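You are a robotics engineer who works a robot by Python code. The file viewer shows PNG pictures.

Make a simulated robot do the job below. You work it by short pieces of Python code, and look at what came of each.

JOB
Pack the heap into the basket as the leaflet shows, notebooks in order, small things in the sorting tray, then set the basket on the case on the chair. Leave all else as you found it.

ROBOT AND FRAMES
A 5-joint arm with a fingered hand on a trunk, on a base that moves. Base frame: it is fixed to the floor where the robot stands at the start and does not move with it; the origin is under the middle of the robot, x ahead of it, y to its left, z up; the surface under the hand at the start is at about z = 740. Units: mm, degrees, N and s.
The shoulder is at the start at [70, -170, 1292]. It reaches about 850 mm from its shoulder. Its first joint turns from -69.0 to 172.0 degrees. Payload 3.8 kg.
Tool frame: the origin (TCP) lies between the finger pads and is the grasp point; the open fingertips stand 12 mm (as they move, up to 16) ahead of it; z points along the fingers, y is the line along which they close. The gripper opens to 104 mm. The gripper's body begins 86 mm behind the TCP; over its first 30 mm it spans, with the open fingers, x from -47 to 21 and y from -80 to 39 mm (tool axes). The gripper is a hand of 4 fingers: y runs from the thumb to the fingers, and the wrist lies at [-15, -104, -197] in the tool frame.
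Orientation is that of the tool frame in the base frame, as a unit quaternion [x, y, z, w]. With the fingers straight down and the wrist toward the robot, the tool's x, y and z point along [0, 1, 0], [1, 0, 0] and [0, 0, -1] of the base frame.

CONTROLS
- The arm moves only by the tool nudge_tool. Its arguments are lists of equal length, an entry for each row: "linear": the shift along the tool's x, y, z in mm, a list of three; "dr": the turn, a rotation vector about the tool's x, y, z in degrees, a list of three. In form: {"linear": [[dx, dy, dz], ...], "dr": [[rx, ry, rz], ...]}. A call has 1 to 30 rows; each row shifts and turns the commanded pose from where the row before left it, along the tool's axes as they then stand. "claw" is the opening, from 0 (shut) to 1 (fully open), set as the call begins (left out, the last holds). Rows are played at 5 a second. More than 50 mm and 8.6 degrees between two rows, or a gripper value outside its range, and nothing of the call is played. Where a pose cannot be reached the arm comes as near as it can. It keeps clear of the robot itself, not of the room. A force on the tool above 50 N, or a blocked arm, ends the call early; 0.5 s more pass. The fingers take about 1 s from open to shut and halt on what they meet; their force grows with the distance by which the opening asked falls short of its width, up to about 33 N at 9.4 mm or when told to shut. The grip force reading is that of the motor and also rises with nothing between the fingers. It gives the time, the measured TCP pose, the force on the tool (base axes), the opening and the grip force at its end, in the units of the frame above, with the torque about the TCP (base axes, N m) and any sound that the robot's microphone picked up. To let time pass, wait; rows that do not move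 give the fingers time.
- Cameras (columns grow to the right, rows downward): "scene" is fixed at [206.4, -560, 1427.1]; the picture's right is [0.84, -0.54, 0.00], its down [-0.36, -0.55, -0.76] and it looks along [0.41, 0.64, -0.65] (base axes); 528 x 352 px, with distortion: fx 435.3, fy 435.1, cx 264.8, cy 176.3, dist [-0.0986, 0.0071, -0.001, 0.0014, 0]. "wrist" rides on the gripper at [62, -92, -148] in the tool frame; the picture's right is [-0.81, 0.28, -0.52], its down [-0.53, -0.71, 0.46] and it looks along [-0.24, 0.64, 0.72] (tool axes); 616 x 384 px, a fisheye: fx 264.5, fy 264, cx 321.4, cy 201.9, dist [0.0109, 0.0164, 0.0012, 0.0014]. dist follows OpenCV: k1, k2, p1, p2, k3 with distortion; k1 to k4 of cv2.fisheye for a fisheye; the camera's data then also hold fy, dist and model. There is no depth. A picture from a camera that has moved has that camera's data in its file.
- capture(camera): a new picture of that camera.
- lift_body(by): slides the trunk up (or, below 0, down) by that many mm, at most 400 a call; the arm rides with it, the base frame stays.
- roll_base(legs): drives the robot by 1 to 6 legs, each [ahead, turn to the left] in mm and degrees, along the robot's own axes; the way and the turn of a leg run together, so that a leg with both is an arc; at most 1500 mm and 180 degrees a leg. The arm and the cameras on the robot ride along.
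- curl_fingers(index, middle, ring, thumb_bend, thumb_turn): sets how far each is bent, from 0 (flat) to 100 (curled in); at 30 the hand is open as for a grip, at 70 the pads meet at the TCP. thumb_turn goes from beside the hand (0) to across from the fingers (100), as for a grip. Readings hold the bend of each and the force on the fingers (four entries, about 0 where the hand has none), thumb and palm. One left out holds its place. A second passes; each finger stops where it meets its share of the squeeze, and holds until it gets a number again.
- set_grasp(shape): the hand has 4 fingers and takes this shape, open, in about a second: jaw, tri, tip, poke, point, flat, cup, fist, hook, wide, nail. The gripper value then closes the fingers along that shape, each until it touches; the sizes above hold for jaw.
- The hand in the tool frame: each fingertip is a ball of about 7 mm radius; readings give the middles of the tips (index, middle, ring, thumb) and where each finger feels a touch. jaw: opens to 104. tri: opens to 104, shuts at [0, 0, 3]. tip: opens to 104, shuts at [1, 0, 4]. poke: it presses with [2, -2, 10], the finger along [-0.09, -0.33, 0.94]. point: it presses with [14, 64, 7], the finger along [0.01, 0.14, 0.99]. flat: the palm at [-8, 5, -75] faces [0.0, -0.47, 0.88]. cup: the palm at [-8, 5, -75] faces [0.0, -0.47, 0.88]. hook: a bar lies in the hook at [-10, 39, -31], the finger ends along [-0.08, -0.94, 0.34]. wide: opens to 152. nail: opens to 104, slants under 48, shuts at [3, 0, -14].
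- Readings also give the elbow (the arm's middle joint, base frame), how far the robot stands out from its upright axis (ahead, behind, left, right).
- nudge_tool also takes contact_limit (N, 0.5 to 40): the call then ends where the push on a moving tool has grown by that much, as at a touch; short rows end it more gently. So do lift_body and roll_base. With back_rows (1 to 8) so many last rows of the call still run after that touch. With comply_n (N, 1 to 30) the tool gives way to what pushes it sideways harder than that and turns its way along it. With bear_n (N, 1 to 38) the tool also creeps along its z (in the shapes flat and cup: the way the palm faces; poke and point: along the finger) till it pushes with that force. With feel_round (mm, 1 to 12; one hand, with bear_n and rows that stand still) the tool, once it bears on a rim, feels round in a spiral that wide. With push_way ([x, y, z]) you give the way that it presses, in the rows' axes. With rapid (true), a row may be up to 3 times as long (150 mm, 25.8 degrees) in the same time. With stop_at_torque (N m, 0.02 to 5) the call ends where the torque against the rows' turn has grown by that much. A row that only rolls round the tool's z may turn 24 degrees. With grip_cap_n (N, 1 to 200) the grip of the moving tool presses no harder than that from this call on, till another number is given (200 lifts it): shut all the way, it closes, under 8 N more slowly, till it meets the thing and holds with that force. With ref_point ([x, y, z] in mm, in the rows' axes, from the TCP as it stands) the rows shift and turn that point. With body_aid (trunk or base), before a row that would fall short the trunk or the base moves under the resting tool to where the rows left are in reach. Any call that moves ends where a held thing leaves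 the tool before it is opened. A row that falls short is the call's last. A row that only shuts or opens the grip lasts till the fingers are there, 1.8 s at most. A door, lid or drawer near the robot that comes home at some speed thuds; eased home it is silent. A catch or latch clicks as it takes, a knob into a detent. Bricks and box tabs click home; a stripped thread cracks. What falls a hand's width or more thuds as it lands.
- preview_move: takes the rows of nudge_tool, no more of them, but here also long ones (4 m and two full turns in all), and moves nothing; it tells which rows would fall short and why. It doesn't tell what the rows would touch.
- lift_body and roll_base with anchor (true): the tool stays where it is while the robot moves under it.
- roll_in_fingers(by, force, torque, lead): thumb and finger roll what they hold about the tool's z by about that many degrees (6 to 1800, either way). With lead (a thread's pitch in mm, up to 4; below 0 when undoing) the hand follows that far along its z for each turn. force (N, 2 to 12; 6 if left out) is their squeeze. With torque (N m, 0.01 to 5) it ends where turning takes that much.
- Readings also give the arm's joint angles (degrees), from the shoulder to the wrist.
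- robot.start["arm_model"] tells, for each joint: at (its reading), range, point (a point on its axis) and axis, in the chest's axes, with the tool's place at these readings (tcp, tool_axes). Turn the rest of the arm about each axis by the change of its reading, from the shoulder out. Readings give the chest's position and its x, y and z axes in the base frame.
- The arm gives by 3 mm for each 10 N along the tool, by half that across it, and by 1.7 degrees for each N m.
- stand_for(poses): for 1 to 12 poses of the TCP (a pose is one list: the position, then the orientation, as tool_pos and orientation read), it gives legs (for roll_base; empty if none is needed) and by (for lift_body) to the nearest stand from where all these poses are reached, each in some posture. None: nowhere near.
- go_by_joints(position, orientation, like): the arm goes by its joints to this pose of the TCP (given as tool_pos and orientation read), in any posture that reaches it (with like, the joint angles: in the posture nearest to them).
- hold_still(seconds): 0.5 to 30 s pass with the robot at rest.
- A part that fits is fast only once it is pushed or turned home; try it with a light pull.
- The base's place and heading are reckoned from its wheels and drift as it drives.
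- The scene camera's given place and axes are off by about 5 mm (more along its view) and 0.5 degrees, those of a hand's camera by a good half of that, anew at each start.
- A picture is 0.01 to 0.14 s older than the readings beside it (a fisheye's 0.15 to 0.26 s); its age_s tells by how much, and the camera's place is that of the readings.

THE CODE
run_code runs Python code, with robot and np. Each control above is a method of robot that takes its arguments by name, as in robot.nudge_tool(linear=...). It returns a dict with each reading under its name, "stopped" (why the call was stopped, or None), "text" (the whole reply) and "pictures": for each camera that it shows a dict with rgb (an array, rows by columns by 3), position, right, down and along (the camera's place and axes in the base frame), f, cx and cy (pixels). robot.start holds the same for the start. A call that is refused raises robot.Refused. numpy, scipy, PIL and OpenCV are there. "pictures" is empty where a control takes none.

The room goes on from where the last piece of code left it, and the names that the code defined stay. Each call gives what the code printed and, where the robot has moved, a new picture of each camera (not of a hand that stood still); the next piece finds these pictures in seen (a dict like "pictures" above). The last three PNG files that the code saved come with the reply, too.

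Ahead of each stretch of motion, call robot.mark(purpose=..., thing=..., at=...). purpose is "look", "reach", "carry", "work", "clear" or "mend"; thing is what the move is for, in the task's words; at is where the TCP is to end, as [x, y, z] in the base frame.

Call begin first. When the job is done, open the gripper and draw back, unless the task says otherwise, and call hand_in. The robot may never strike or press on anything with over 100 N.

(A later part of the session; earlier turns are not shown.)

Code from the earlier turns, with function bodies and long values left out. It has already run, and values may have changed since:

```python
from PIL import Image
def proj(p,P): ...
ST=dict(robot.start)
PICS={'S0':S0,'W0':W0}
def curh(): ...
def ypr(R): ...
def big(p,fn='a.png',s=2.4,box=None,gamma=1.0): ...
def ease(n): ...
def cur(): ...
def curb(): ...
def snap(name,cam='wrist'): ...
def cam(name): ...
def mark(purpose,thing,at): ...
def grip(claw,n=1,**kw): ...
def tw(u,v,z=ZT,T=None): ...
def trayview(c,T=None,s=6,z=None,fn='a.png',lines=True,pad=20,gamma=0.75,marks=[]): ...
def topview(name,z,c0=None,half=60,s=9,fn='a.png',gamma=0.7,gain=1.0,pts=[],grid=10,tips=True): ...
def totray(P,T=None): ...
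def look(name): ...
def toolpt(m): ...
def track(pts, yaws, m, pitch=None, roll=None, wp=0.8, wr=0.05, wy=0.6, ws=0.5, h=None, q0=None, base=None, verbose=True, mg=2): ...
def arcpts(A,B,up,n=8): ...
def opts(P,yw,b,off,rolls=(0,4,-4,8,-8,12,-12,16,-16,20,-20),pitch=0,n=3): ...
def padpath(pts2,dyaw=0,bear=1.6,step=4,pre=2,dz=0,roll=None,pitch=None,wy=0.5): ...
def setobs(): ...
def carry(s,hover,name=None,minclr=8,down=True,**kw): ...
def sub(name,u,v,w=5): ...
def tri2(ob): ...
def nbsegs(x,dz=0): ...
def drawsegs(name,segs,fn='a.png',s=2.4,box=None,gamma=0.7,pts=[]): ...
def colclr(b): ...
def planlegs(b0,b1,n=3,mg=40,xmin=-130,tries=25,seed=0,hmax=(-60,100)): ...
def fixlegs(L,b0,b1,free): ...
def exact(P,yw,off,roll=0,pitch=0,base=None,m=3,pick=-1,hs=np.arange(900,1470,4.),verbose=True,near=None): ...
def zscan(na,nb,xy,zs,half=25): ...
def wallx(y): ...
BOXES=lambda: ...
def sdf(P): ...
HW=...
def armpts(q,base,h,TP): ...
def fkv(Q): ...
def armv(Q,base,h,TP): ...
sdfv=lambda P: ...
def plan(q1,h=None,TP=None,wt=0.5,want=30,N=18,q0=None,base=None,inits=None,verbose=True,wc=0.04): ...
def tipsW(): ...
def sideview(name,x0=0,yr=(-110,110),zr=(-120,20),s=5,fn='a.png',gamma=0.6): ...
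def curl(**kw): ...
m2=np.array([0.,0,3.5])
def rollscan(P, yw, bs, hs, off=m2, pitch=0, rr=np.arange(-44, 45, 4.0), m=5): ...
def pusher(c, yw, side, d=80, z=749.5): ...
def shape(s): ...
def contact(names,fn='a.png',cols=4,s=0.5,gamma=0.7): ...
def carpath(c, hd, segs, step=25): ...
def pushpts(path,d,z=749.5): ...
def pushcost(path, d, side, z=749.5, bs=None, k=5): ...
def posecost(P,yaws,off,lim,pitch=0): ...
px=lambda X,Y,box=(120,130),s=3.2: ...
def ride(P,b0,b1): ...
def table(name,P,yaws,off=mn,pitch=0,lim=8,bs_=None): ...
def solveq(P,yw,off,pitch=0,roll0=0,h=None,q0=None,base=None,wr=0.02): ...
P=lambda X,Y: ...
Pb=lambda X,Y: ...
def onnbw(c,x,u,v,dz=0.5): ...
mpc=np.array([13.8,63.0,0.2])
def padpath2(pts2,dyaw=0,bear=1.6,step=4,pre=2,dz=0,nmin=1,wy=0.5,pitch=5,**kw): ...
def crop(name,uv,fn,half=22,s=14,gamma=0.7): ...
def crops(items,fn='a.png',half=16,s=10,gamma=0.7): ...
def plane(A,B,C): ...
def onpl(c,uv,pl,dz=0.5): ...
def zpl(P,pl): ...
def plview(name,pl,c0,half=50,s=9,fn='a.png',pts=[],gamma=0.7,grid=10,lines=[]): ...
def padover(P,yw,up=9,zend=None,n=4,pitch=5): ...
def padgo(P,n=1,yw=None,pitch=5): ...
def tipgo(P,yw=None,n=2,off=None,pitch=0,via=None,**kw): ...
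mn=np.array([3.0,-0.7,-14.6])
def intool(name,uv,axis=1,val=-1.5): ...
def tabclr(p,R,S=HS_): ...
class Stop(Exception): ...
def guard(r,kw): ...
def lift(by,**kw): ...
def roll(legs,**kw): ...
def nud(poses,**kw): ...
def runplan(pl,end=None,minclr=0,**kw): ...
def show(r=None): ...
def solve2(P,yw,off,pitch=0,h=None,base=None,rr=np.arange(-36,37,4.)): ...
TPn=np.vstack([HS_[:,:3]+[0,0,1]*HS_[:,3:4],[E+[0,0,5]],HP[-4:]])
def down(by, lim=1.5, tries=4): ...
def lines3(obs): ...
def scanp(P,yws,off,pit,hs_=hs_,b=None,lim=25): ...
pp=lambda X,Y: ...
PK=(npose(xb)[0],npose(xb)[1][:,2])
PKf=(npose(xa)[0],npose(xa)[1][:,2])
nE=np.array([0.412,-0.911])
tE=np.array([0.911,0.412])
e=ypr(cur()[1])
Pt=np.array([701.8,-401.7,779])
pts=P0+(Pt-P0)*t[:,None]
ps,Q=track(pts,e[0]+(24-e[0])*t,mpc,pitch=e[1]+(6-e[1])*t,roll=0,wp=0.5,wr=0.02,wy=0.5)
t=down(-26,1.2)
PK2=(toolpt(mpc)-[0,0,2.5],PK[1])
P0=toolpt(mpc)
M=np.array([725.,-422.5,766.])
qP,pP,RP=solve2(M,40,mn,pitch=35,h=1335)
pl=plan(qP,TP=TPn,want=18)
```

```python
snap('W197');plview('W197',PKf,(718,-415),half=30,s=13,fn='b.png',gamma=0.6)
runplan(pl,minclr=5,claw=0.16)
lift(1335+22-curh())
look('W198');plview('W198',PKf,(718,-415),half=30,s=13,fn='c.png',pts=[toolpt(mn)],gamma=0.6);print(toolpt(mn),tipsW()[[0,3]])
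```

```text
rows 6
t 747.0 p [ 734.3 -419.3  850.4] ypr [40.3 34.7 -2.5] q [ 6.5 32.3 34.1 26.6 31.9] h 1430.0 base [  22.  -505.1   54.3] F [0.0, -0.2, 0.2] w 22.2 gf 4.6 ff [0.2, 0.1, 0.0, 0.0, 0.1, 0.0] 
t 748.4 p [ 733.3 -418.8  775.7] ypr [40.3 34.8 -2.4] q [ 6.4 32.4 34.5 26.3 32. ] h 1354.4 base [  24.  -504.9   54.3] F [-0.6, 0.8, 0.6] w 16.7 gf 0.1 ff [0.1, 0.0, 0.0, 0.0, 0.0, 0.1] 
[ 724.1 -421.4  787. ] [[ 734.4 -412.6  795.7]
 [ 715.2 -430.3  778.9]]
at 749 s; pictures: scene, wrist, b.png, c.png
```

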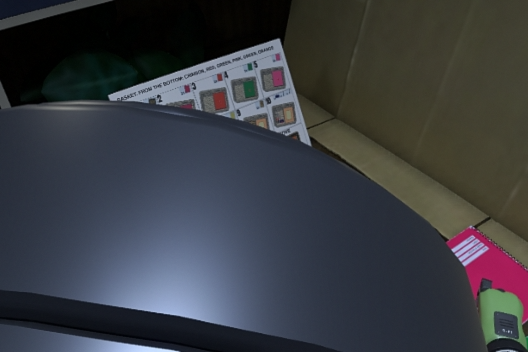

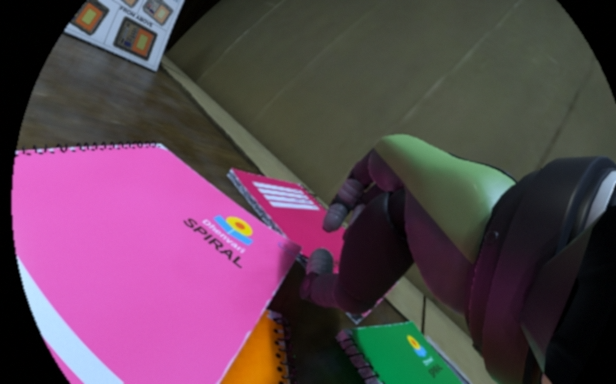

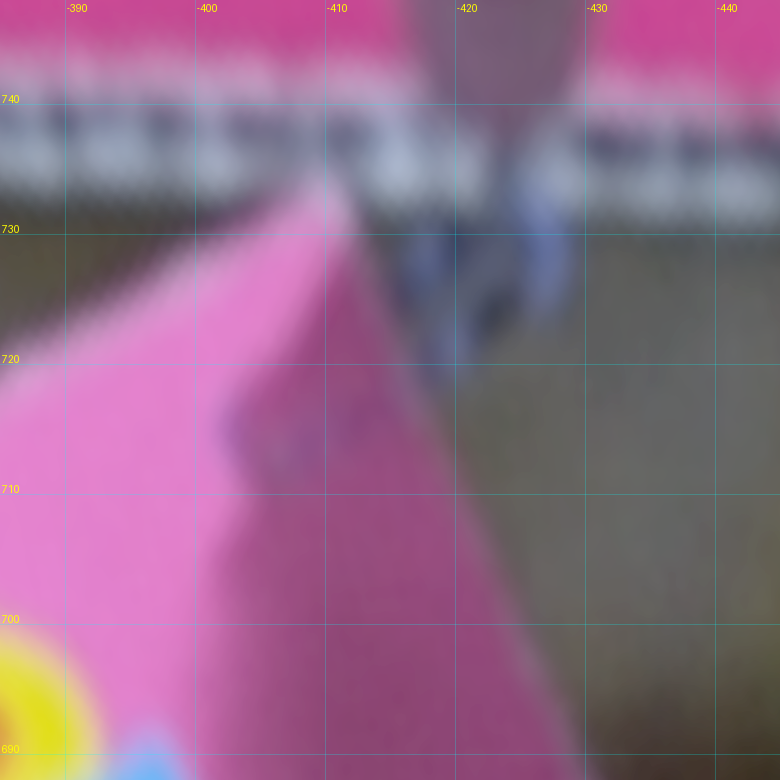

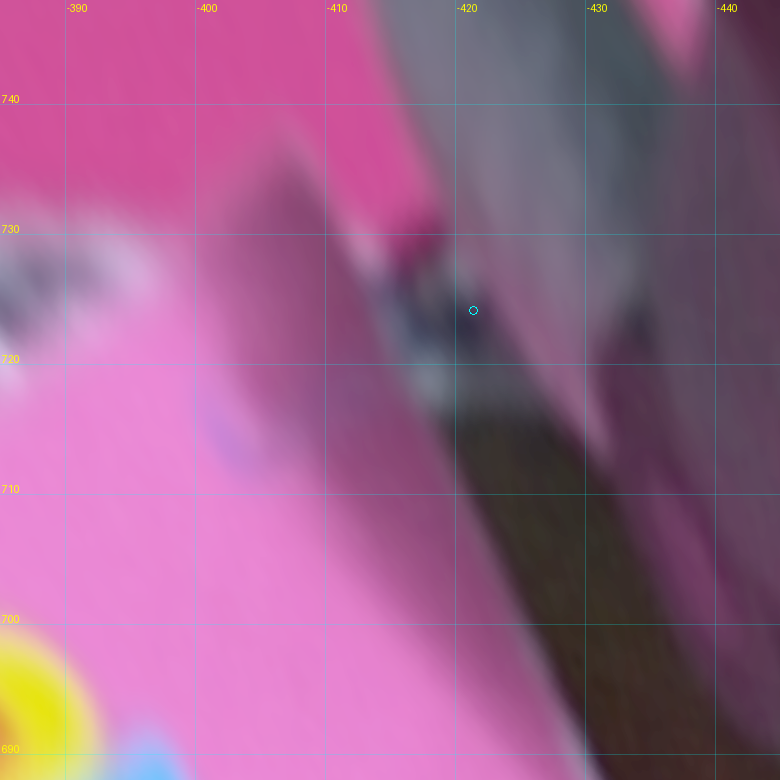

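```python
M=np.array([725.2,-423.5,767.3])
tipgo([M[0],M[1],782],n=1,pitch=35);print(toolpt(mn))
t=down(M[2]-toolpt(mn)[2]+0.8,1.0);print(t,toolpt(mn))
look('W199');plview('W199',(PKf[0]+[0,0,1.2],PKf[1]),(720,-418),half=30,s=13,fn='c.png',pts=[toolpt(mn),tipsW()[0],tipsW()[3]],gamma=0.6);big(PICS['W199'],'a.png',s=9,box=(260,180,380,280),gamma=0.55);print(tipsW()[[0,3]])
```

```text
t 749.8 p [ 734.9 -420.8  772.5] ypr [40.2 34.3 -2.9] q [ 7.5 32.  32.4 26.9 31. ] h 1354.4 base [  24.1 -505.1   54.3] F [0.9, -0.9, -0.1] w 16.7 gf 0.1 ff [0.0, 0.0, 0.1, 0.0, 0.0, 0.0] 
[ 725.8 -423.5  784. ]
t 751.3 p [ 735.4 -422.1  756. ] ypr [40.2 34.3 -2.9] q [ 7.5 32.  32.2 27.1 31. ] h 1340.5 base [  23.7 -504.6   54.3] F [-1.1, 0.1, 0.2] w 16.7 gf 0.1 ff [0.0, 0.0, 0.0, 0.0, 0.0, 0.0] 
False [ 726.3 -424.8  767.5]
[[ 736.6 -416.2  776.2]
 [ 717.2 -433.9  759.7]]
at 752 s; pictures: scene, wrist, c.png, a.png
```

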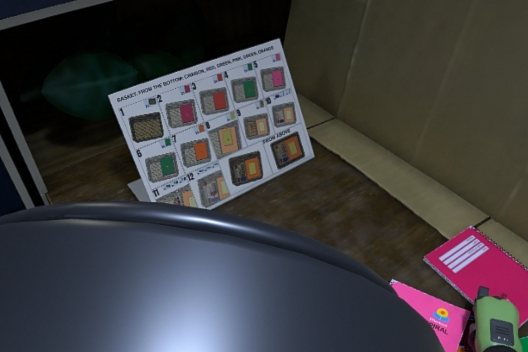

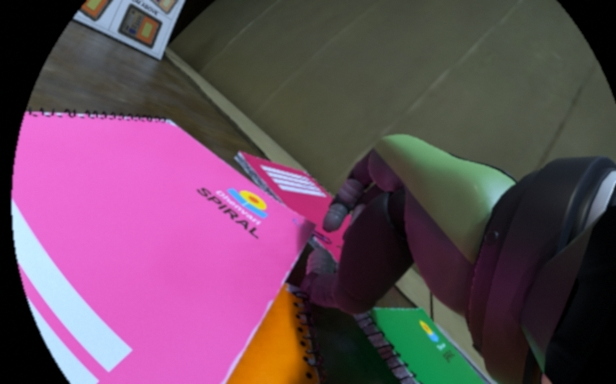

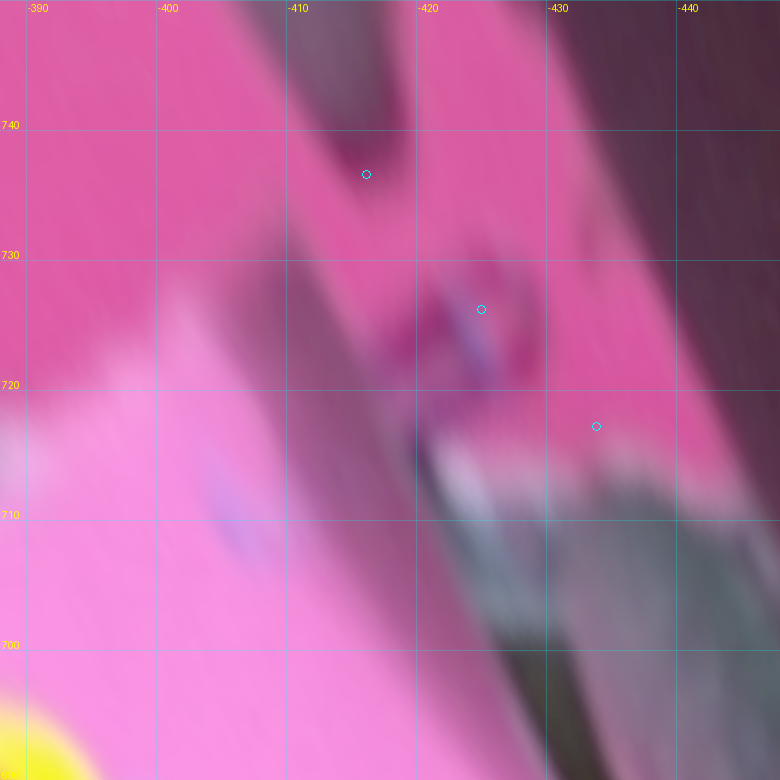

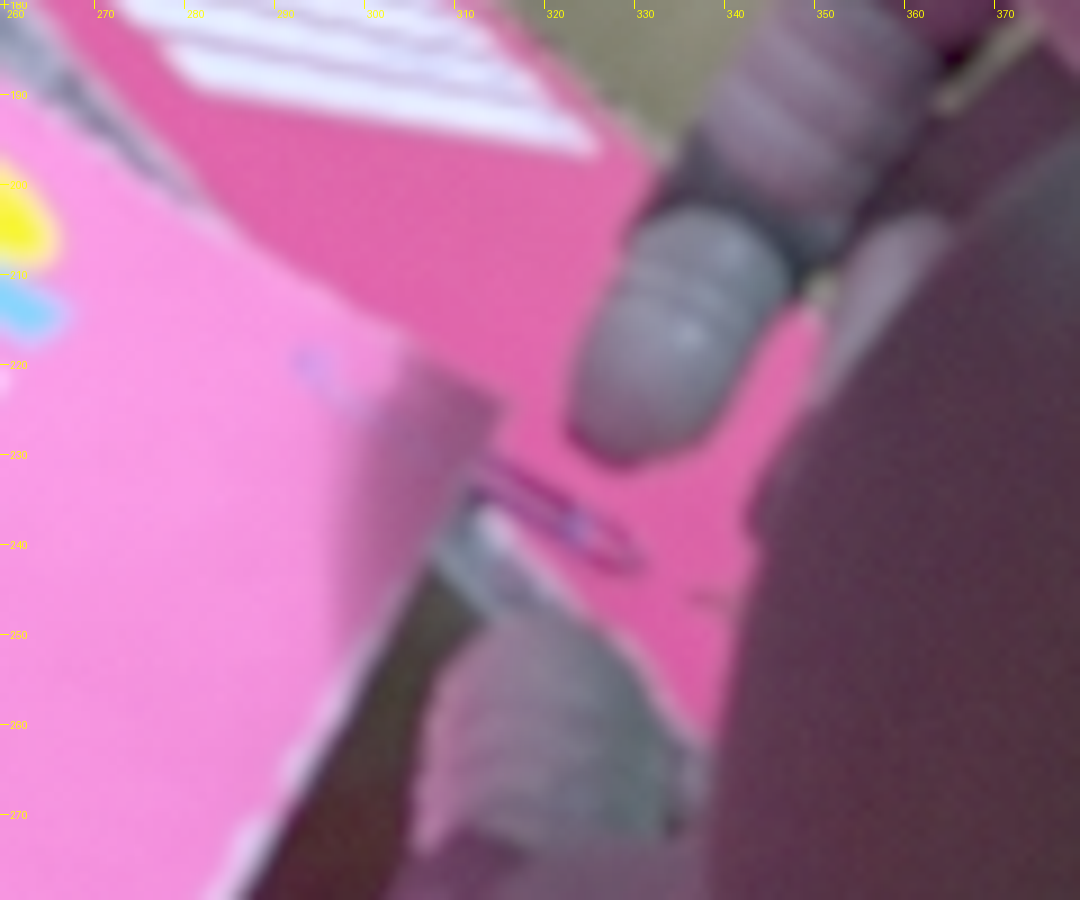

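```python
tipgo(toolpt(mn)+[-1.4,1.7,0],n=1,pitch=34.3);print(toolpt(mn))
grip(0,n=4,grip_cap_n=5)
look('W200');big(PICS['W200'],'a.png',s=9,box=(260,180,380,280),gamma=0.55);print(ST['fingertips'])
```

```text
t 752.7 p [ 733.3 -418.7  754.4] ypr [40.3 34.7 -2.9] q [ 7.6 31.7 32.  27.5 30.9] h 1340.7 base [  23.8 -504.4   54.3] F [-0.2, 0.1, 0.4] w 16.7 gf 0.0 ff [0.0, 0.0, 0.1, 0.0, 0.1, 0.0] 
[ 724.2 -421.5  765.9]
t 754.4 p [ 733.7 -420.   755.3] ypr [40.4 34.7 -2.8] q [ 7.6 31.8 32.1 27.4 30.9] h 1340.7 base [  23.7 -504.6   54.3] F [0.3, 0.8, 0.3] w 0.0 gf 5.0 ff [4.0, 0.0, 0.1, 0.0, 4.1, 0.0] 
    ['mean force: [-0.02, 0.12, 0.05]', 'touch: [[3.9, -1.2, -15.2], -, -, [3.0, -1.8, -14.6]]']
[[4.2, 2.2, -13.6], [-8.6, -4.2, -56.6], [-24.8, -6.7, -62.9], [3.4, -8.3, -16.3]]
at 755 s; pictures: scene, wrist, a.png
```

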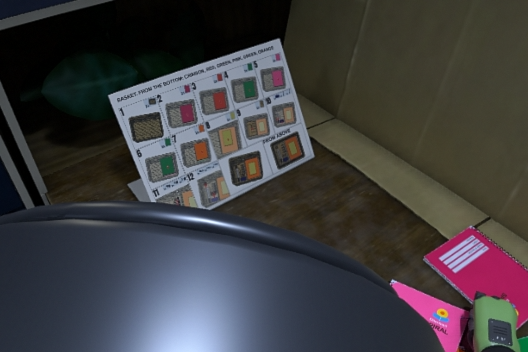

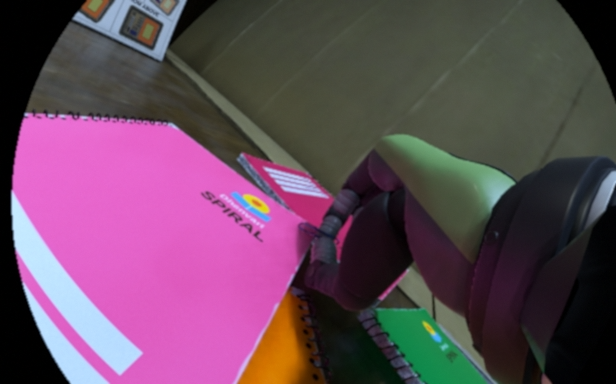

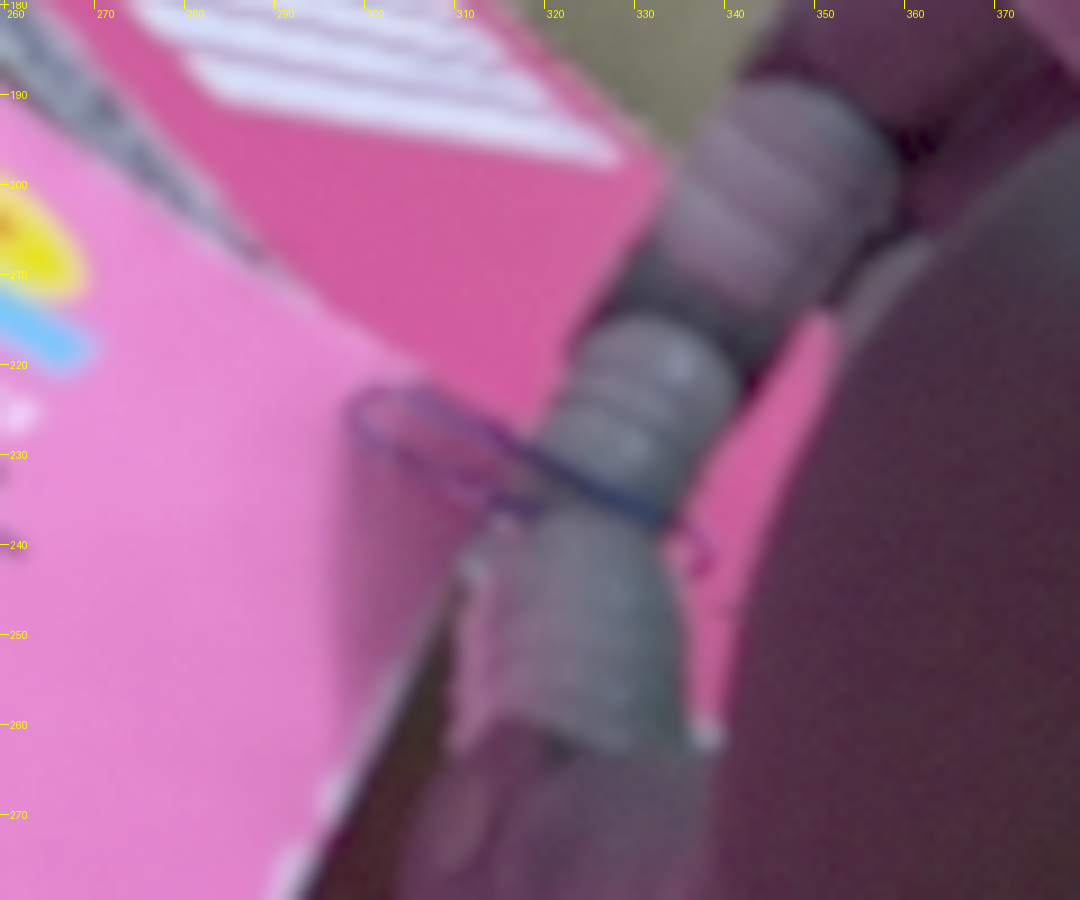

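```python
mcl=np.array([9,-1.5,-15.])
for pit in (0,8,-8): scanp(tw(18.5,22,762),(-45,-55,-64,-75,-85),mcl,pit,hs_=np.arange(1200,1481,20.))
```

```text
pit 0 yaw -55 [(1280, -18)]
  pit 0 yaw -64 [(1300, -12), (1340, -16), (1380, -21)]
  pit 0 yaw -75 [(1300, -3), (1340, -6), (1380, -10), (1420, -13), (1460, -17)]
  pit 0 yaw -85 [(1300, 2), (1340, 0), (1380, -2), (1420, -5), (1460, -8)]
  pit 8 yaw -75 [(1240, -5), (1280, -9), (1320, -14), (1360, -18), (1400, -23)]
  pit 8 yaw -85 [(1240, 1), (1280, -1), (1320, -4), (1360, -8), (1400, -11), (1440, -15), (1480, -19)]
  pit -8 yaw -45 [(1340, -23)]
  pit -8 yaw -55 [(1340, -11), (1380, -15), (1420, -21)]
  pit -8 yaw -64 [(1340, -5), (1380, -8), (1420, -11), (1460, -15)]
  pit -8 yaw -75 [(1340, 0), (1380, -2), (1420, -4), (1460, -6)]
  pit -8 yaw -85 [(1340, 4), (1380, 2), (1420, 0), (1460, -1)]
at 755 s; pictures: none, as the robot has not moved
```

```python
qR,pR,RR=solve2(tw(19,21,762),-72,mcl,pitch=-4,h=1365);print(tabclr(pR,RR))
mark('carry','purple paper clip',pR)
lift(1365+48-curh())
pl=plan(qR,TP=np.vstack([TPn,[[28,-2,-11]]]),want=30)
runplan(pl,minclr=8)
look('W201');trayview(cam('W201'),s=5,fn='b.png')
print(totray(toolpt(mcl)),[l for l in ST['text'].split('\n') if l.startswith('touch')])
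```

```text
solveq q [-53.  25. 104. -79. 140.] ypr [-72.   -4.   -6.9] err 0.0 m 13
[24.0, 43.4, 95.2]
t 756.3 p [ 732.5 -419.2  826.3] ypr [40.3 34.4 -2.7] q [ 7.2 31.9 32.8 27.  31.1] h 1412.0 base [  23.2 -506.    54.3] F [-0.2, 0.7, -0.4] w 0.0 gf 4.5 ff [4.1, 0.1, 0.0, 0.1, 4.1, 0.1] 
    ['touch: [[4.0, -0.9, -14.9], -, -, [2.5, -1.9, -15.0]]']
plan h 1412 clear 25 (ends 59 19) arm 108 tilt 34.7 margin 13.1 cost [140, 157, 140] [(733, -420, 828, 40), (737, -450, 838, 33), (733, -478, 849, 24), (717, -506, 856, 14), (683, -538, 852, 1), (625, -577, 838, -14), (541, -623, 820, -31), (437, -672, 806, -50), (307, -734, 795, -72)]
rows 19
t 760.6 p [ 307.7 -733.7  795.9] ypr [-71.9  -4.1  -6.6] q [-53.4  25.2 104.5 -78.9 140.4] h 1412.0 base [  22.9 -506.1   54.3] F [0.2, 0.1, 0.0] w 0.0 gf 4.9 ff [3.9, 0.0, 0.1, 0.0, 4.0, 0.0] 
    ['touch: [[4.8, -1.2, -14.6], -, -, [2.9, -2.2, -14.7]]']
[ 20.7  20.1 808.7] ['touch: [[4.2, -0.7, -14.9], -, -, [3.1, -2.2, -15.2]]']
at 761 s; pictures: scene, wrist, b.png
```

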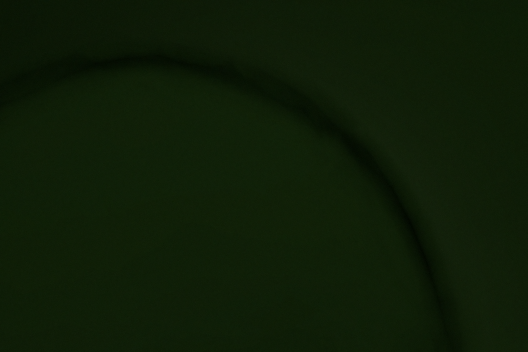

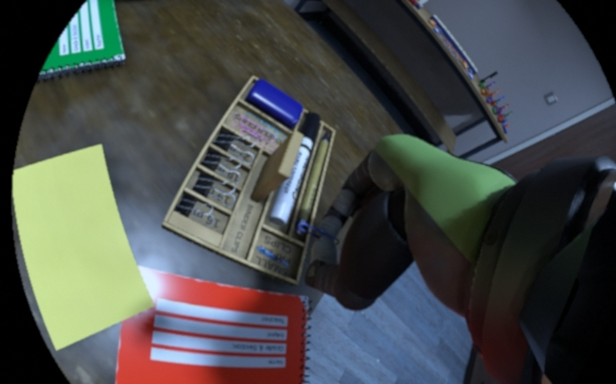

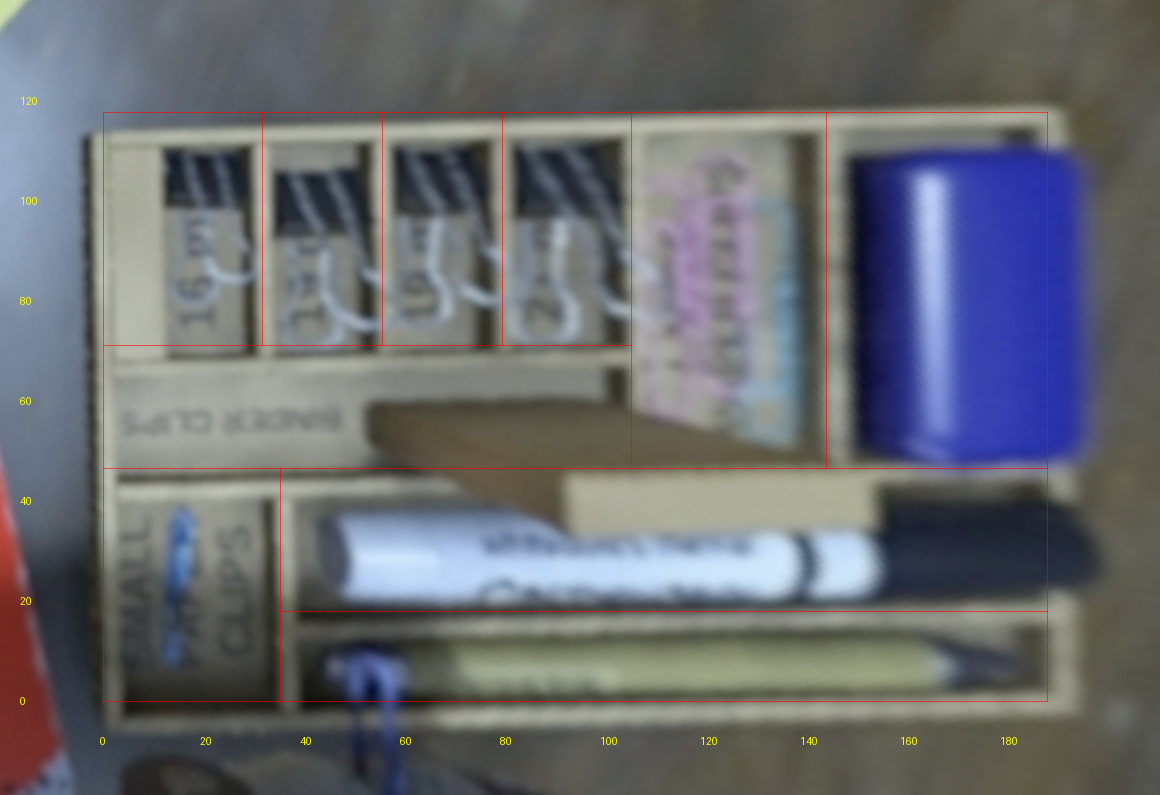

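```python
t=down(761-toolpt(mcl)[2],1.2);print(t,totray(toolpt(mcl)))
u,v,z=totray(toolpt(mcl))
if 13<u<26 and 15<v<24 and z<772:
    mark('clear','purple paper clip',cur()[0]+[0,0,55])
    grip(0.09,n=3)
    lift(55)
    TRAY=np.array([*tw(1,-4.5)[:2],-62.6]);setobs()
    look('W202');trayview(cam('W202'),s=5,fn='b.png');print(TRAY)
```

```text
t 764.5 p [ 307.  -733.9  749.7] ypr [-71.9  -4.4  -6.8] q [-53.1  25.  103.9 -78.5 140.2] h 1366.9 base [  24.  -505.7   54.3] F [1.1, 0.2, 0.2] w 0.0 gf 5.0 ff [4.0, 0.0, 0.1, 0.0, 4.0, 0.1] 
    ['touch: [[4.1, -1.1, -15.3], -, -, [2.9, -2.6, -15.0]]']
False [ 20.1  20.1 763.6]
t 766.0 p [ 307.  -733.8  749.6] ypr [-71.9  -4.4  -6.8] q [-53.1  25.  103.9 -78.5 140.2] h 1366.9 base [  24.  -505.7   54.3] F [-0.5, 0.0, 0.1] w 10.0 gf 0.0 ff [0.0, 0.0, 0.0, 0.0, 0.1, 0.1] 
    ['mean force: [-0.17, 0.02, -0.33]']
t 767.3 p [ 306.7 -733.6  804.5] ypr [-72.   -4.1  -6.9] q [-53.2  25.1 104.1 -78.7 140.3] h 1419.5 base [  24.3 -504.8   54.3] F [0.3, -0.3, 0.5] w 10.0 gf 0.1 ff [0.0, 0.1, 0.0, 0.0, 0.0, 0.1] 
[ 286.5 -724.   -62.6]
at 768 s; pictures: scene, wrist, b.png
```

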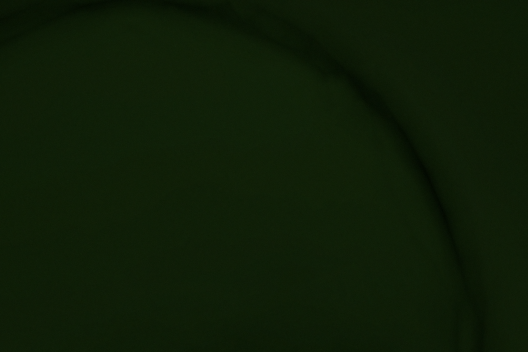

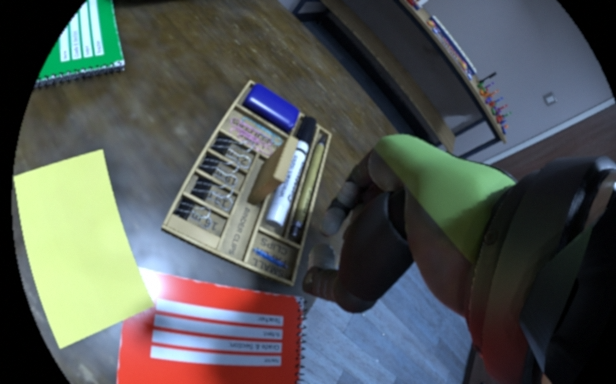

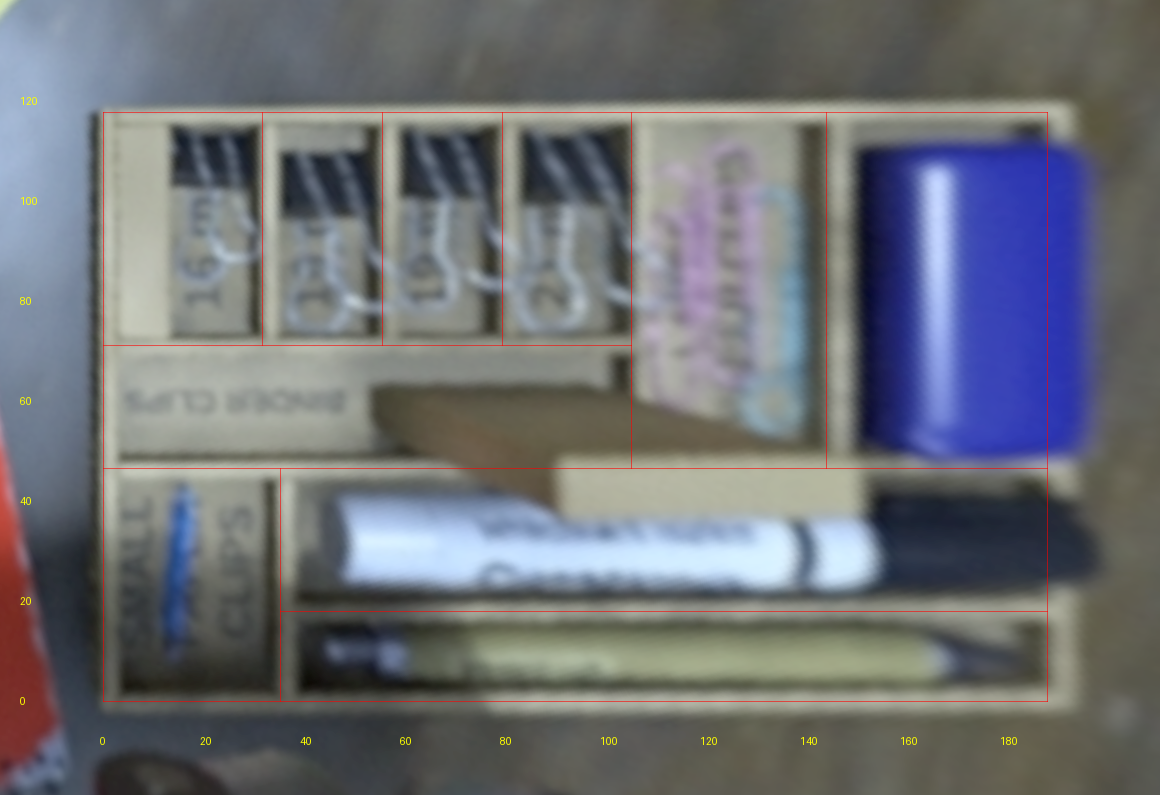

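```python
ims=[]
for n in ('W201','W202'):
    c=cam(n);uv=proj(c,tw(18,22,745));b=(int(uv[0])-32,int(uv[1])-32,int(uv[0])+32,int(uv[1])+32);a=Image.fromarray((255*(c['rgb']/255.)**0.7).astype(np.uint8)).crop(b).resize((640,640),Image.LANCZOS);ims.append(a)
o=Image.new('RGB',(1280,640));o.paste(ims[0],(0,0));o.paste(ims[1],(640,0));o.save('a.png')
big(PICS['W202'],'b.png',s=4,box=(140,140,440,384),gamma=0.6)
```

```text
at 768 s; pictures: a.png, b.png
```

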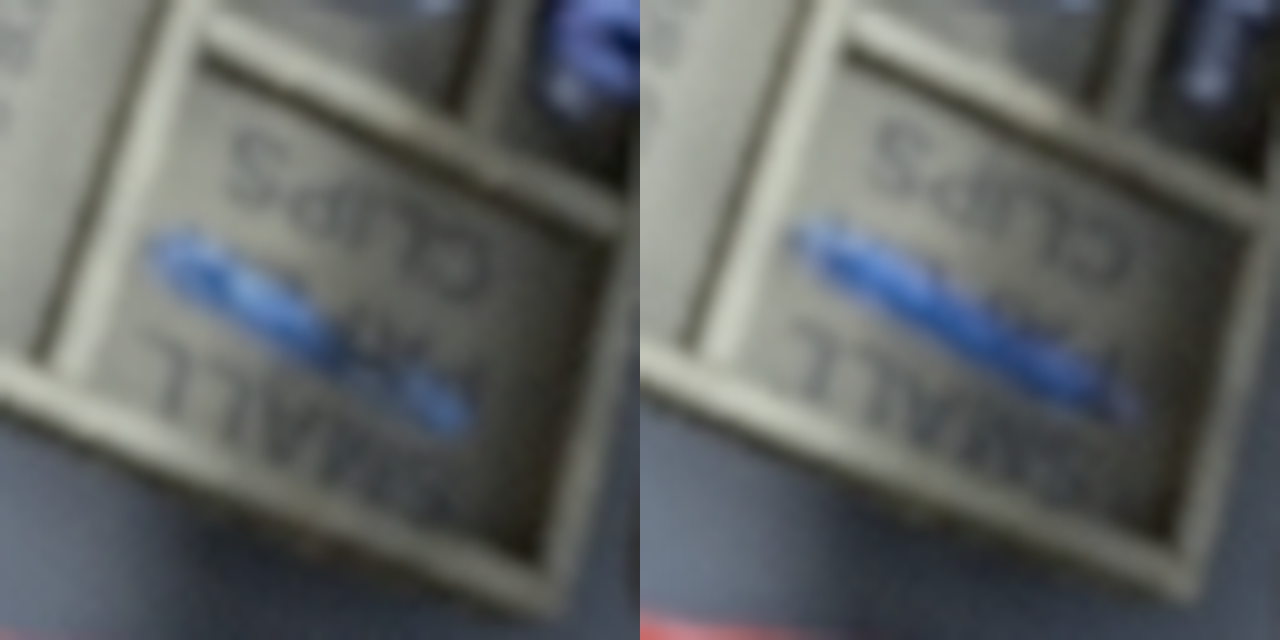

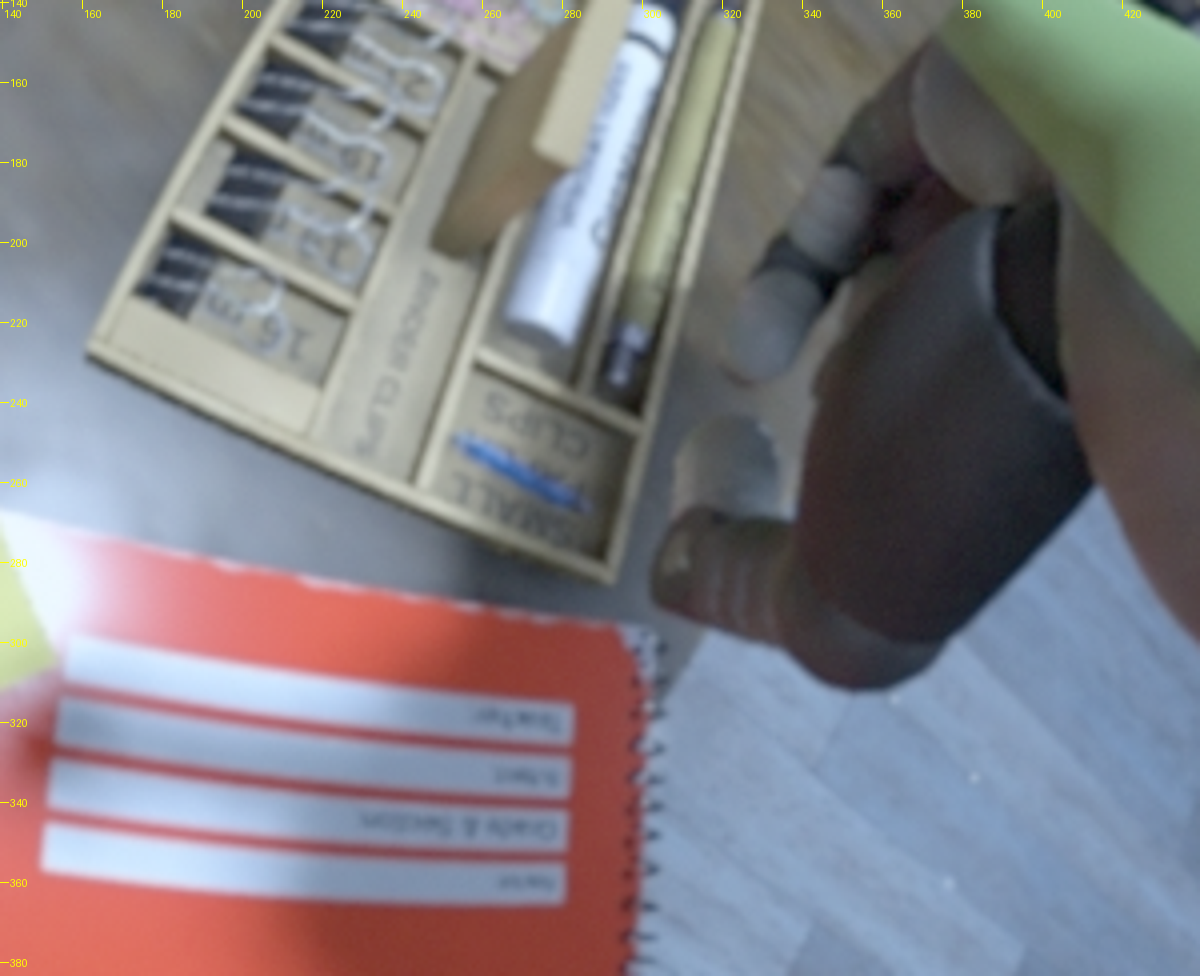

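```python
print(HW.round().tolist())
pk=carpath((607,-389),114.2,[(225,0),(150,66)]);print(pk[[0,9,-1]])
og=carpath((554,-474),50,[(120,40),(260,0)]);print(og[[0,7,-1]])
hs_=np.arange(1040,1481,40.)
for b in (curb(),np.r_[curb()[:2],45]):
  print('base',b)
  for nm,path,d in (('pink',pk,80),('orange',og,107)):
    P=pushpts(path,d,752);print(nm,hs_.astype(int))
    for i in np.linspace(0,len(path)-1,7).round().astype(int):
        ro,q=rollscan(P[i],path[i,2]-90,b,hs_,off=m2);print('  ',np.round(P[i,:2]),round(path[i,2]),np.round(ro[0]))
```

```text
[[-38.0, 92.0, -6.0], [-38.0, 45.0, -5.0], [-38.0, 0.0, 12.0], [-38.0, -45.0, -5.0], [-38.0, -92.0, -6.0], [15.0, 92.0, -6.0], [15.0, 45.0, -5.0], [15.0, 0.0, 12.0], [15.0, -45.0, -5.0], [15.0, -92.0, -6.0], [92.0, -92.0, -148.0], [62.0, -122.0, -148.0], [62.0, -92.0, -123.0], [-47.0, -80.0, -100.0], [-47.0, 50.0, -70.0]]
[[ 607.  -389.   114.2]
 [ 514.8 -183.8  114.2]
 [ 395.5 -106.9  180.2]]
[[ 554.  -474.    50. ]
 [ 594.2 -363.5   90. ]
 [ 594.2 -103.5   90. ]]
base [  24.2 -504.8   54.3]
pink [1040 1080 1120 1160 1200 1240 1280 1320 1360 1400 1440 1480]
   [ 640. -462.] 114 [ nan -35. -32. -29. -25. -21. -18. -15. -12. -10.  -8.  nan]
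   [ 609. -394.] 114 [ nan -24. -21. -19. -16. -13. -10.  -7.  -5.  -3.  -2.  -1.]
   [ 568. -302.] 114 [nan -8. -6. -5. -3. -1.  1.  3.  4.  6.  7. nan]
   [ 549. -241.] 120 [-3. -2. -1.  0.  1.  2.  4.  5.  6.  6.  7. nan]
   [ 542. -193.] 138 [-8. -8. -7. -7. -6. -5. -5. -4. -4. -3. -3. nan]
   [ 512. -138.] 162 [-16. -16. -16. -16. -16. -15. -15. -15. -15. -15.  nan  nan]
   [ 476. -107.] 180 [-23. -24. -24. -25. -25. -26. -26. -26. -27. -27.  nan  nan]
orange [1040 1080 1120 1160 1200 1240 1280 1320 1360 1400 1440 1480]
   [ 485. -556.] 50 [nan nan nan nan 10. nan nan nan nan nan nan nan]
   [ 539. -529.] 67 [nan nan nan nan 16. -8. nan nan nan nan nan nan]
   [ 583. -487.] 84 [ nan  nan  nan  nan -15.  -9.  -1.  nan  nan  nan  nan  nan]
   [ 594. -423.] 90 [ nan  nan  nan -11.  -7.  -2.   4.  11.  18.  23.  24.  23.]
   [ 594. -352.] 90 [nan 33. -2.  1.  5.  9. 15. 21. 27. 30. 30. nan]
   [ 594. -281.] 90 [nan  9. 11. 14. 18. 22. 27. 32. 35. 37. 36. nan]
   [ 594. -211.] 90 [21. 22. 25. 28. 31. 35. 39. 42. 44. 43. nan nan]
base [  24.2 -504.8   45. ]
pink [1040 1080 1120 1160 1200 1240 1280 1320 1360 1400 1440 1480]
   [ 640. -462.] 114 [-27. -25.  13. -21. -19. -16. -14. -12. -10.  -9.  -7.  nan]
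   [ 609. -394.] 114 [-15. -14. -13. -11.  -9.  -8.  -6.  -5.  -3.  -2.  -1.  nan]
   [ 568. -302.] 114 [ 0.  1.  1.  2.  3.  4.  5.  6.  6.  7.  7. nan]
   [ 549. -241.] 120 [ 5.  6.  6.  6.  6.  7.  7.  7.  8.  8.  8. nan]
   [ 542. -193.] 138 [-1. -1. -1. -1. -1. -1. -1. -1. -1. -2. nan nan]
   [ 512. -138.] 162 [ -9.  -9. -10. -10. -11. -12. -12. -13. -13. -14.  nan  nan]
   [ 476. -107.] 180 [ nan -17. -18. -19. -20. -22. -23. -24. -26. -26.  nan  nan]
orange [1040 1080 1120 1160 1200 1240 1280 1320 1360 1400 1440 1480]
   [ 485. -556.] 50 [nan nan nan nan nan nan nan nan nan nan nan nan]
   [ 539. -529.] 67 [nan nan nan -3. nan nan nan nan nan nan nan nan]
   [ 583. -487.] 84 [ nan  nan -10.  -6.  -2.   2.   8.  14.  19.  22.  24.  23.]
   [ 594. -423.] 90 [nan 28. -2.  0.  3.  6. 10. 13. 16. 18. 19. 19.]
   [ 594. -352.] 90 [nan  8. 10. 12. 14. 17. 19. 22. 23. 25. 25. nan]
   [ 594. -281.] 90 [19. 21. 22. 24. 25. 27. 29. 30. 31. 32. nan nan]
   [ 594. -211.] 90 [32. 33. 34. 35. 36. 37. 38. 38. 39. nan nan nan]
at 768 s; pictures: none, as the robot has not moved
```

```python
def pushmid(path,d,a):
    t=np.radians(path[:,2]);return np.c_[path[:,0]-d*np.cos(t)+a*np.sin(t),path[:,1]-d*np.sin(t)-a*np.cos(t)]
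pk=carpath((607.4,-389.3),114.3,[(200,0),(200,68)],step=20);print(pk[[0,10,-1]])
PM=pushmid(pk,79.5,40)
hs_=np.arange(1120,1481,40.);print(hs_)
for i in list(range(0,len(pk),3))+[len(pk)-1]:
    ro,q=rollscan(np.r_[PM[i],752],pk[i,2]-90,curb(),hs_,off=m2,pitch=-8 if i<4 else 0);print('  ',np.round(PM[i]),round(pk[i,2]),np.round(ro[0]))
og=carpath((554,-474),50,[(200,42),(190,0)],step=20);print(og[[0,10,-1]]);OM=pushmid(og,107,24)
for b in (curb(),np.r_[curb()[:2],62]):
  for i in list(range(0,len(og),2)):
    ro,q=rollscan(np.r_[OM[i],752],og[i,2]-90,b,hs_,off=m2);print('  ',np.round(OM[i]),round(og[i,2]),np.round(ro[0]))
```

```text
[[ 607.4 -389.3  114.3]
 [ 525.1 -207.   114.3]
 [ 364.7 -108.   182.3]]
[1120. 1160. 1200. 1240. 1280. 1320. 1360. 1400. 1440. 1480.]
   [ 677. -445.] 114 [-35.  18. -30. -27. -24. -22. -19. -17. -14.  nan]
   [ 652. -391.] 114 [-27. -25. -23. -21. -18. -16. -14. -12. -10.  nan]
   [ 627. -336.] 114 [ 13. -13. -11.  -9.  -7.  -5.  -3.  -1.   0.  nan]
   [ 602. -281.] 114 [-7. -5. -4. -2. -0.  1.  3.  4.  5. nan]
   [ 587. -219.] 126 [-6. -5. -4. -3. -2. -1.  0.  1. nan nan]
   [ 561. -159.] 143 [-9. -8. -8. -7. -7. -6. -6. -6. nan nan]
   [ 519. -109.] 160 [-12. -12. -12. -12. -12. -12. -12. -12.  nan  nan]
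   [463. -73.] 177 [-17. -17. -18. -18. -19. -19. -20. -20.  nan  nan]
   [443. -65.] 182 [-18. -19. -20. -21. -21. -22. -23. -24.  nan  nan]
[[ 554.  -474.    50. ]
 [ 617.7 -289.1   92. ]
 [ 611.   -99.2   92. ]]
   [ 504. -571.] 50 [nan nan 15.  7. nan nan nan nan nan nan]
   [ 542. -545.] 58 [nan nan 18. 11. nan nan nan nan nan nan]
   [ 576. -514.] 67 [ nan  nan  21. -11.  nan  nan  nan  nan  nan  nan]
   [ 605. -478.] 75 [ nan  nan -13.  -7.   3.  nan  nan  nan  nan  nan]
   [ 628. -438.] 84 [ nan -14. -10.  -5.   1.   9.  22.  36.  31.  nan]
   [ 645. -395.] 92 [-14. -11.  -8.  -5.  -1.   4.   8.  11.  14.  nan]
   [ 644. -357.] 92 [-8. -5. -2.  1.  5.  8. 12. 15. 17. nan]
   [ 643. -319.] 92 [-2.  1.  3.  6. 10. 13. 17. 19. nan nan]
   [ 641. -281.] 92 [ 5.  7.  9. 12. 15. 18. 21. 23. nan nan]
   [ 640. -243.] 92 [11. 13. 15. 18. 21. 23. 26. 27. nan nan]
   [ 639. -205.] 92 [17. 19. 21. 24. 26. 28. 30. nan nan nan]
   [ 504. -571.] 50 [nan nan nan 12.  6. -2. nan nan nan nan]
   [ 542. -545.] 58 [nan nan nan 14.  8. -1. nan nan nan nan]
   [ 576. -514.] 67 [nan nan nan 16. 11.  0. nan nan nan nan]
   [ 605. -478.] 75 [nan nan nan 18. 15. -3. nan nan nan nan]
   [ 628. -438.] 84 [ nan  nan  21. -18. -12.  -3.  nan  nan  nan  nan]
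   [ 645. -395.] 92 [ nan -22. -19. -14.  -9.  -3.   3.  10.  15.  nan]
   [ 644. -357.] 92 [-19. -16. -13.  -9.  -4.   2.   8.  14.  18.  nan]
   [ 643. -319.] 92 [-12. -10.  -7.  -3.   2.   7.  13.  19.  22.  nan]
   [ 641. -281.] 92 [-6. -4. -1.  3.  8. 13. 19. 24. nan nan]
   [ 640. -243.] 92 [ 0.  3.  6. 10. 14. 19. 24. 28. nan nan]
   [ 639. -205.] 92 [ 7.  9. 12. 16. 20. 25. 30. 32. nan nan]
at 768 s; pictures: none, as the robot has not moved
```

```python
c0=np.array([607.4,-389.3]);hd=114.3
S0=np.r_[pushmid(np.array([[*c0,hd]]),79.5+9,31.5)[0],757]
qS,pS,RS=solve2(S0,hd-90-2,m2,pitch=-7.6,h=1385)
mark('reach','pink notebook',pS)
shape('tip')
TPt=np.array([(2,58,10),(2,-58,10),(2,0,10),(-25,-7,-45),(92,-92,-148),(62,-122,-148),(62,-92,-123),(-47,-80,-100),(-47,50,-70)],float)
pl=plan(qS,TP=TPt,want=30)
```

```text
solveq q [  7.  29.  57. -46.  26.] ypr [ 22.3  -7.6 -17.8] err 0.0 m 52
t 768.7 p [ 306.6 -733.8  804.8] ypr [-72.   -4.1  -6.9] q [-53.2  25.1 104.2 -78.7 140.3] h 1419.4 base [  24.2 -504.8   54.3] F [0.2, 0.6, 0.3] w 98.0 gf 0.1 ff [0.0, 0.0, 0.0, 0.0, 0.1, 0.0] 
plan h 1419 clear 16 (ends 16 8) arm 176 tilt 19.3 margin 11.7 cost [167, 181, 107] [(308, -733, 803, -71), (390, -706, 852, -52), (446, -668, 862, -37), (498, -634, 860, -24), (546, -602, 852, -13), (587, -569, 840, -3), (622, -534, 824, 5), (651, -496, 808, 13), (673, -456, 795, 22)]
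at 769 s; pictures: scene, wrist
```

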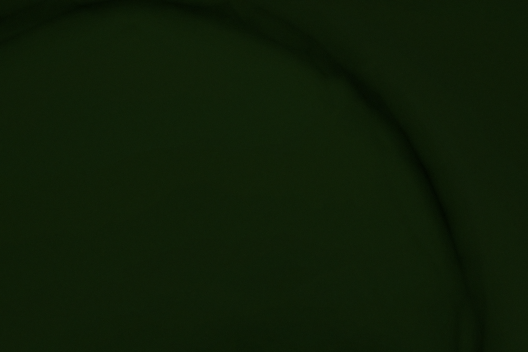

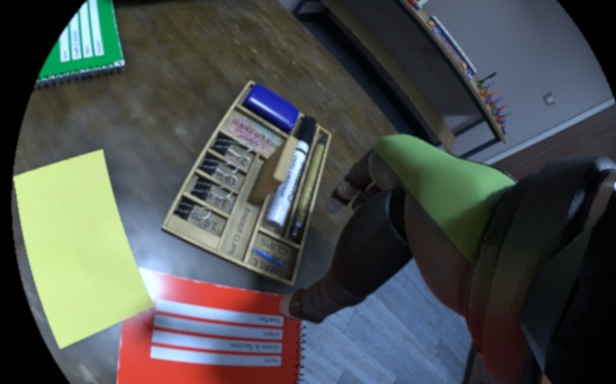

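```python
runplan(pl,minclr=8,claw=0.95)
look('W203');topview('W203',762,c0=(660,-440),half=100,s=5,fn='c.png',gamma=0.7);print(ST['fingertips'])
```

```text
rows 17
t 772.6 p [ 671.9 -455.   793.3] ypr [ 22.4  -7.5 -17.6] q [  7.7  28.3  56.2 -45.8  25.5] h 1419.4 base [  24.1 -504.9   54.3] F [-0.2, 0.0, -0.2] w 97.5 gf 0.1 ff [0.1, 0.1, 0.0, 0.0, 0.1, 0.0] 
tips [ 722.9 -434.   783.6] [ 619.8 -476.2  800.1] mid [ 671.4 -455.1  791.9]
[[0.7, 55.7, 2.8], [-8.5, -2.8, -47.6], [-25.4, -6.0, -55.5], [0.5, -56.9, 1.1]]
at 773 s; pictures: scene, wrist, c.png
```

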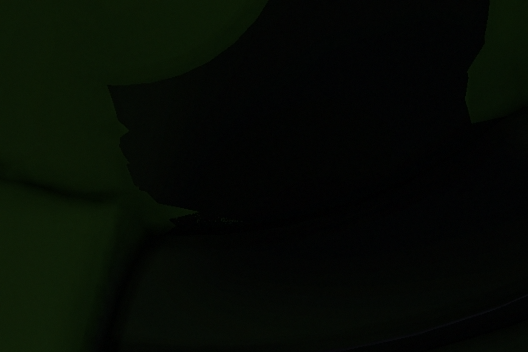

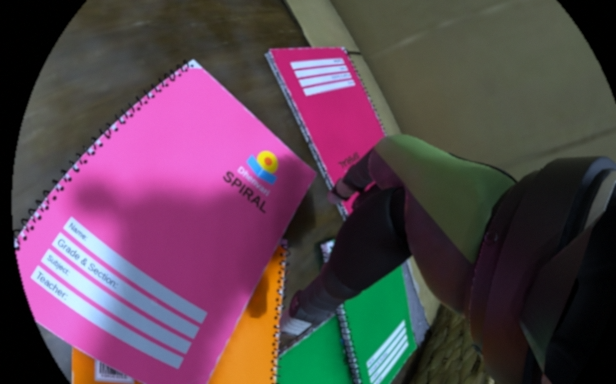

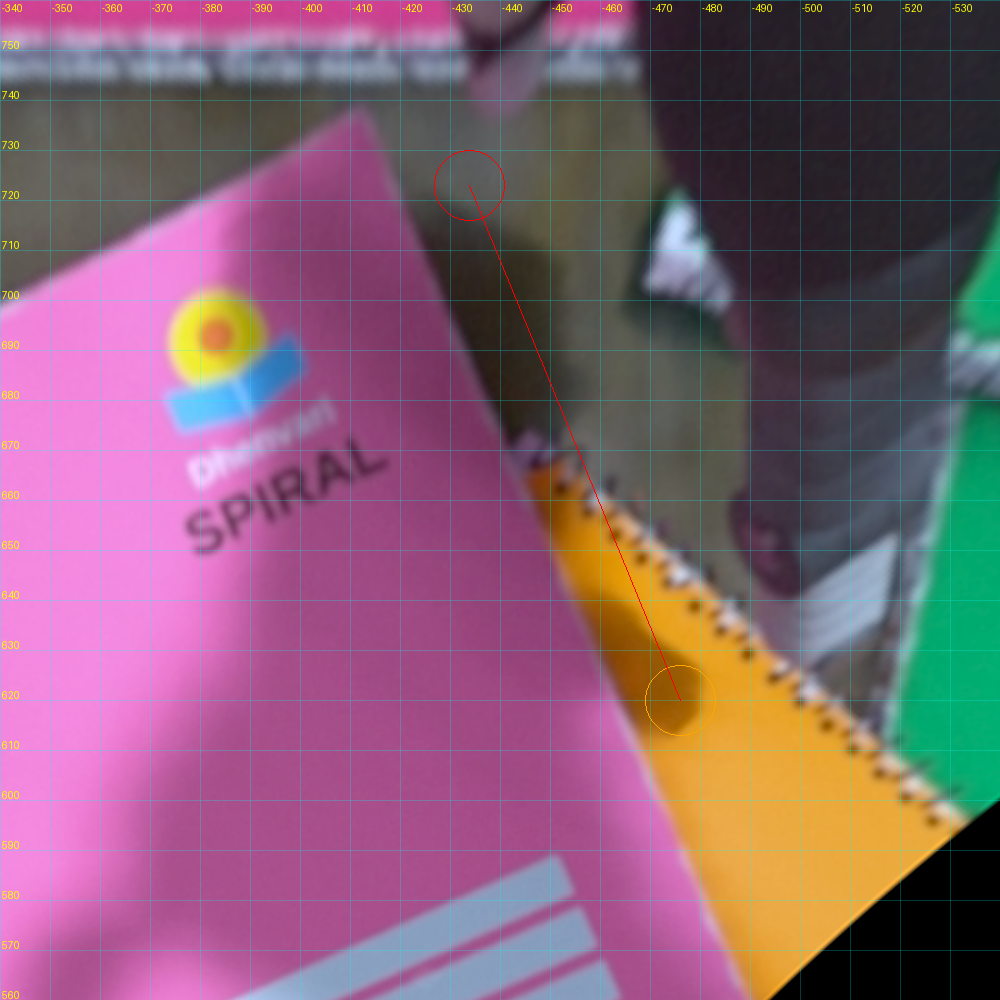

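```python
mark('work','pink notebook',[445,-70,748])
t=down(-38,1.0);print(t,tipsW()[[0,3]])
```

```text
t 776.3 p [ 673.1 -454.2  755.9] ypr [ 22.4  -7.5 -17.7] q [  7.7  28.4  56.5 -46.   25.5] h 1382.5 base [  23.2 -505.    54.3] F [0.1, 1.3, -0.4] w 97.4 gf 0.1 ff [0.5, 0.0, 0.0, 0.0, 0.0, 0.0] STOP the force on the tool changed by as much as was asked; the commanded pose is now the measured one
    ['touch: [[2.4, 57.1, 8.7], -, -, -]']
True [[ 723.9 -433.4  745.7]
 [ 620.8 -475.6  762.2]]
at 776 s; pictures: scene, wrist
```

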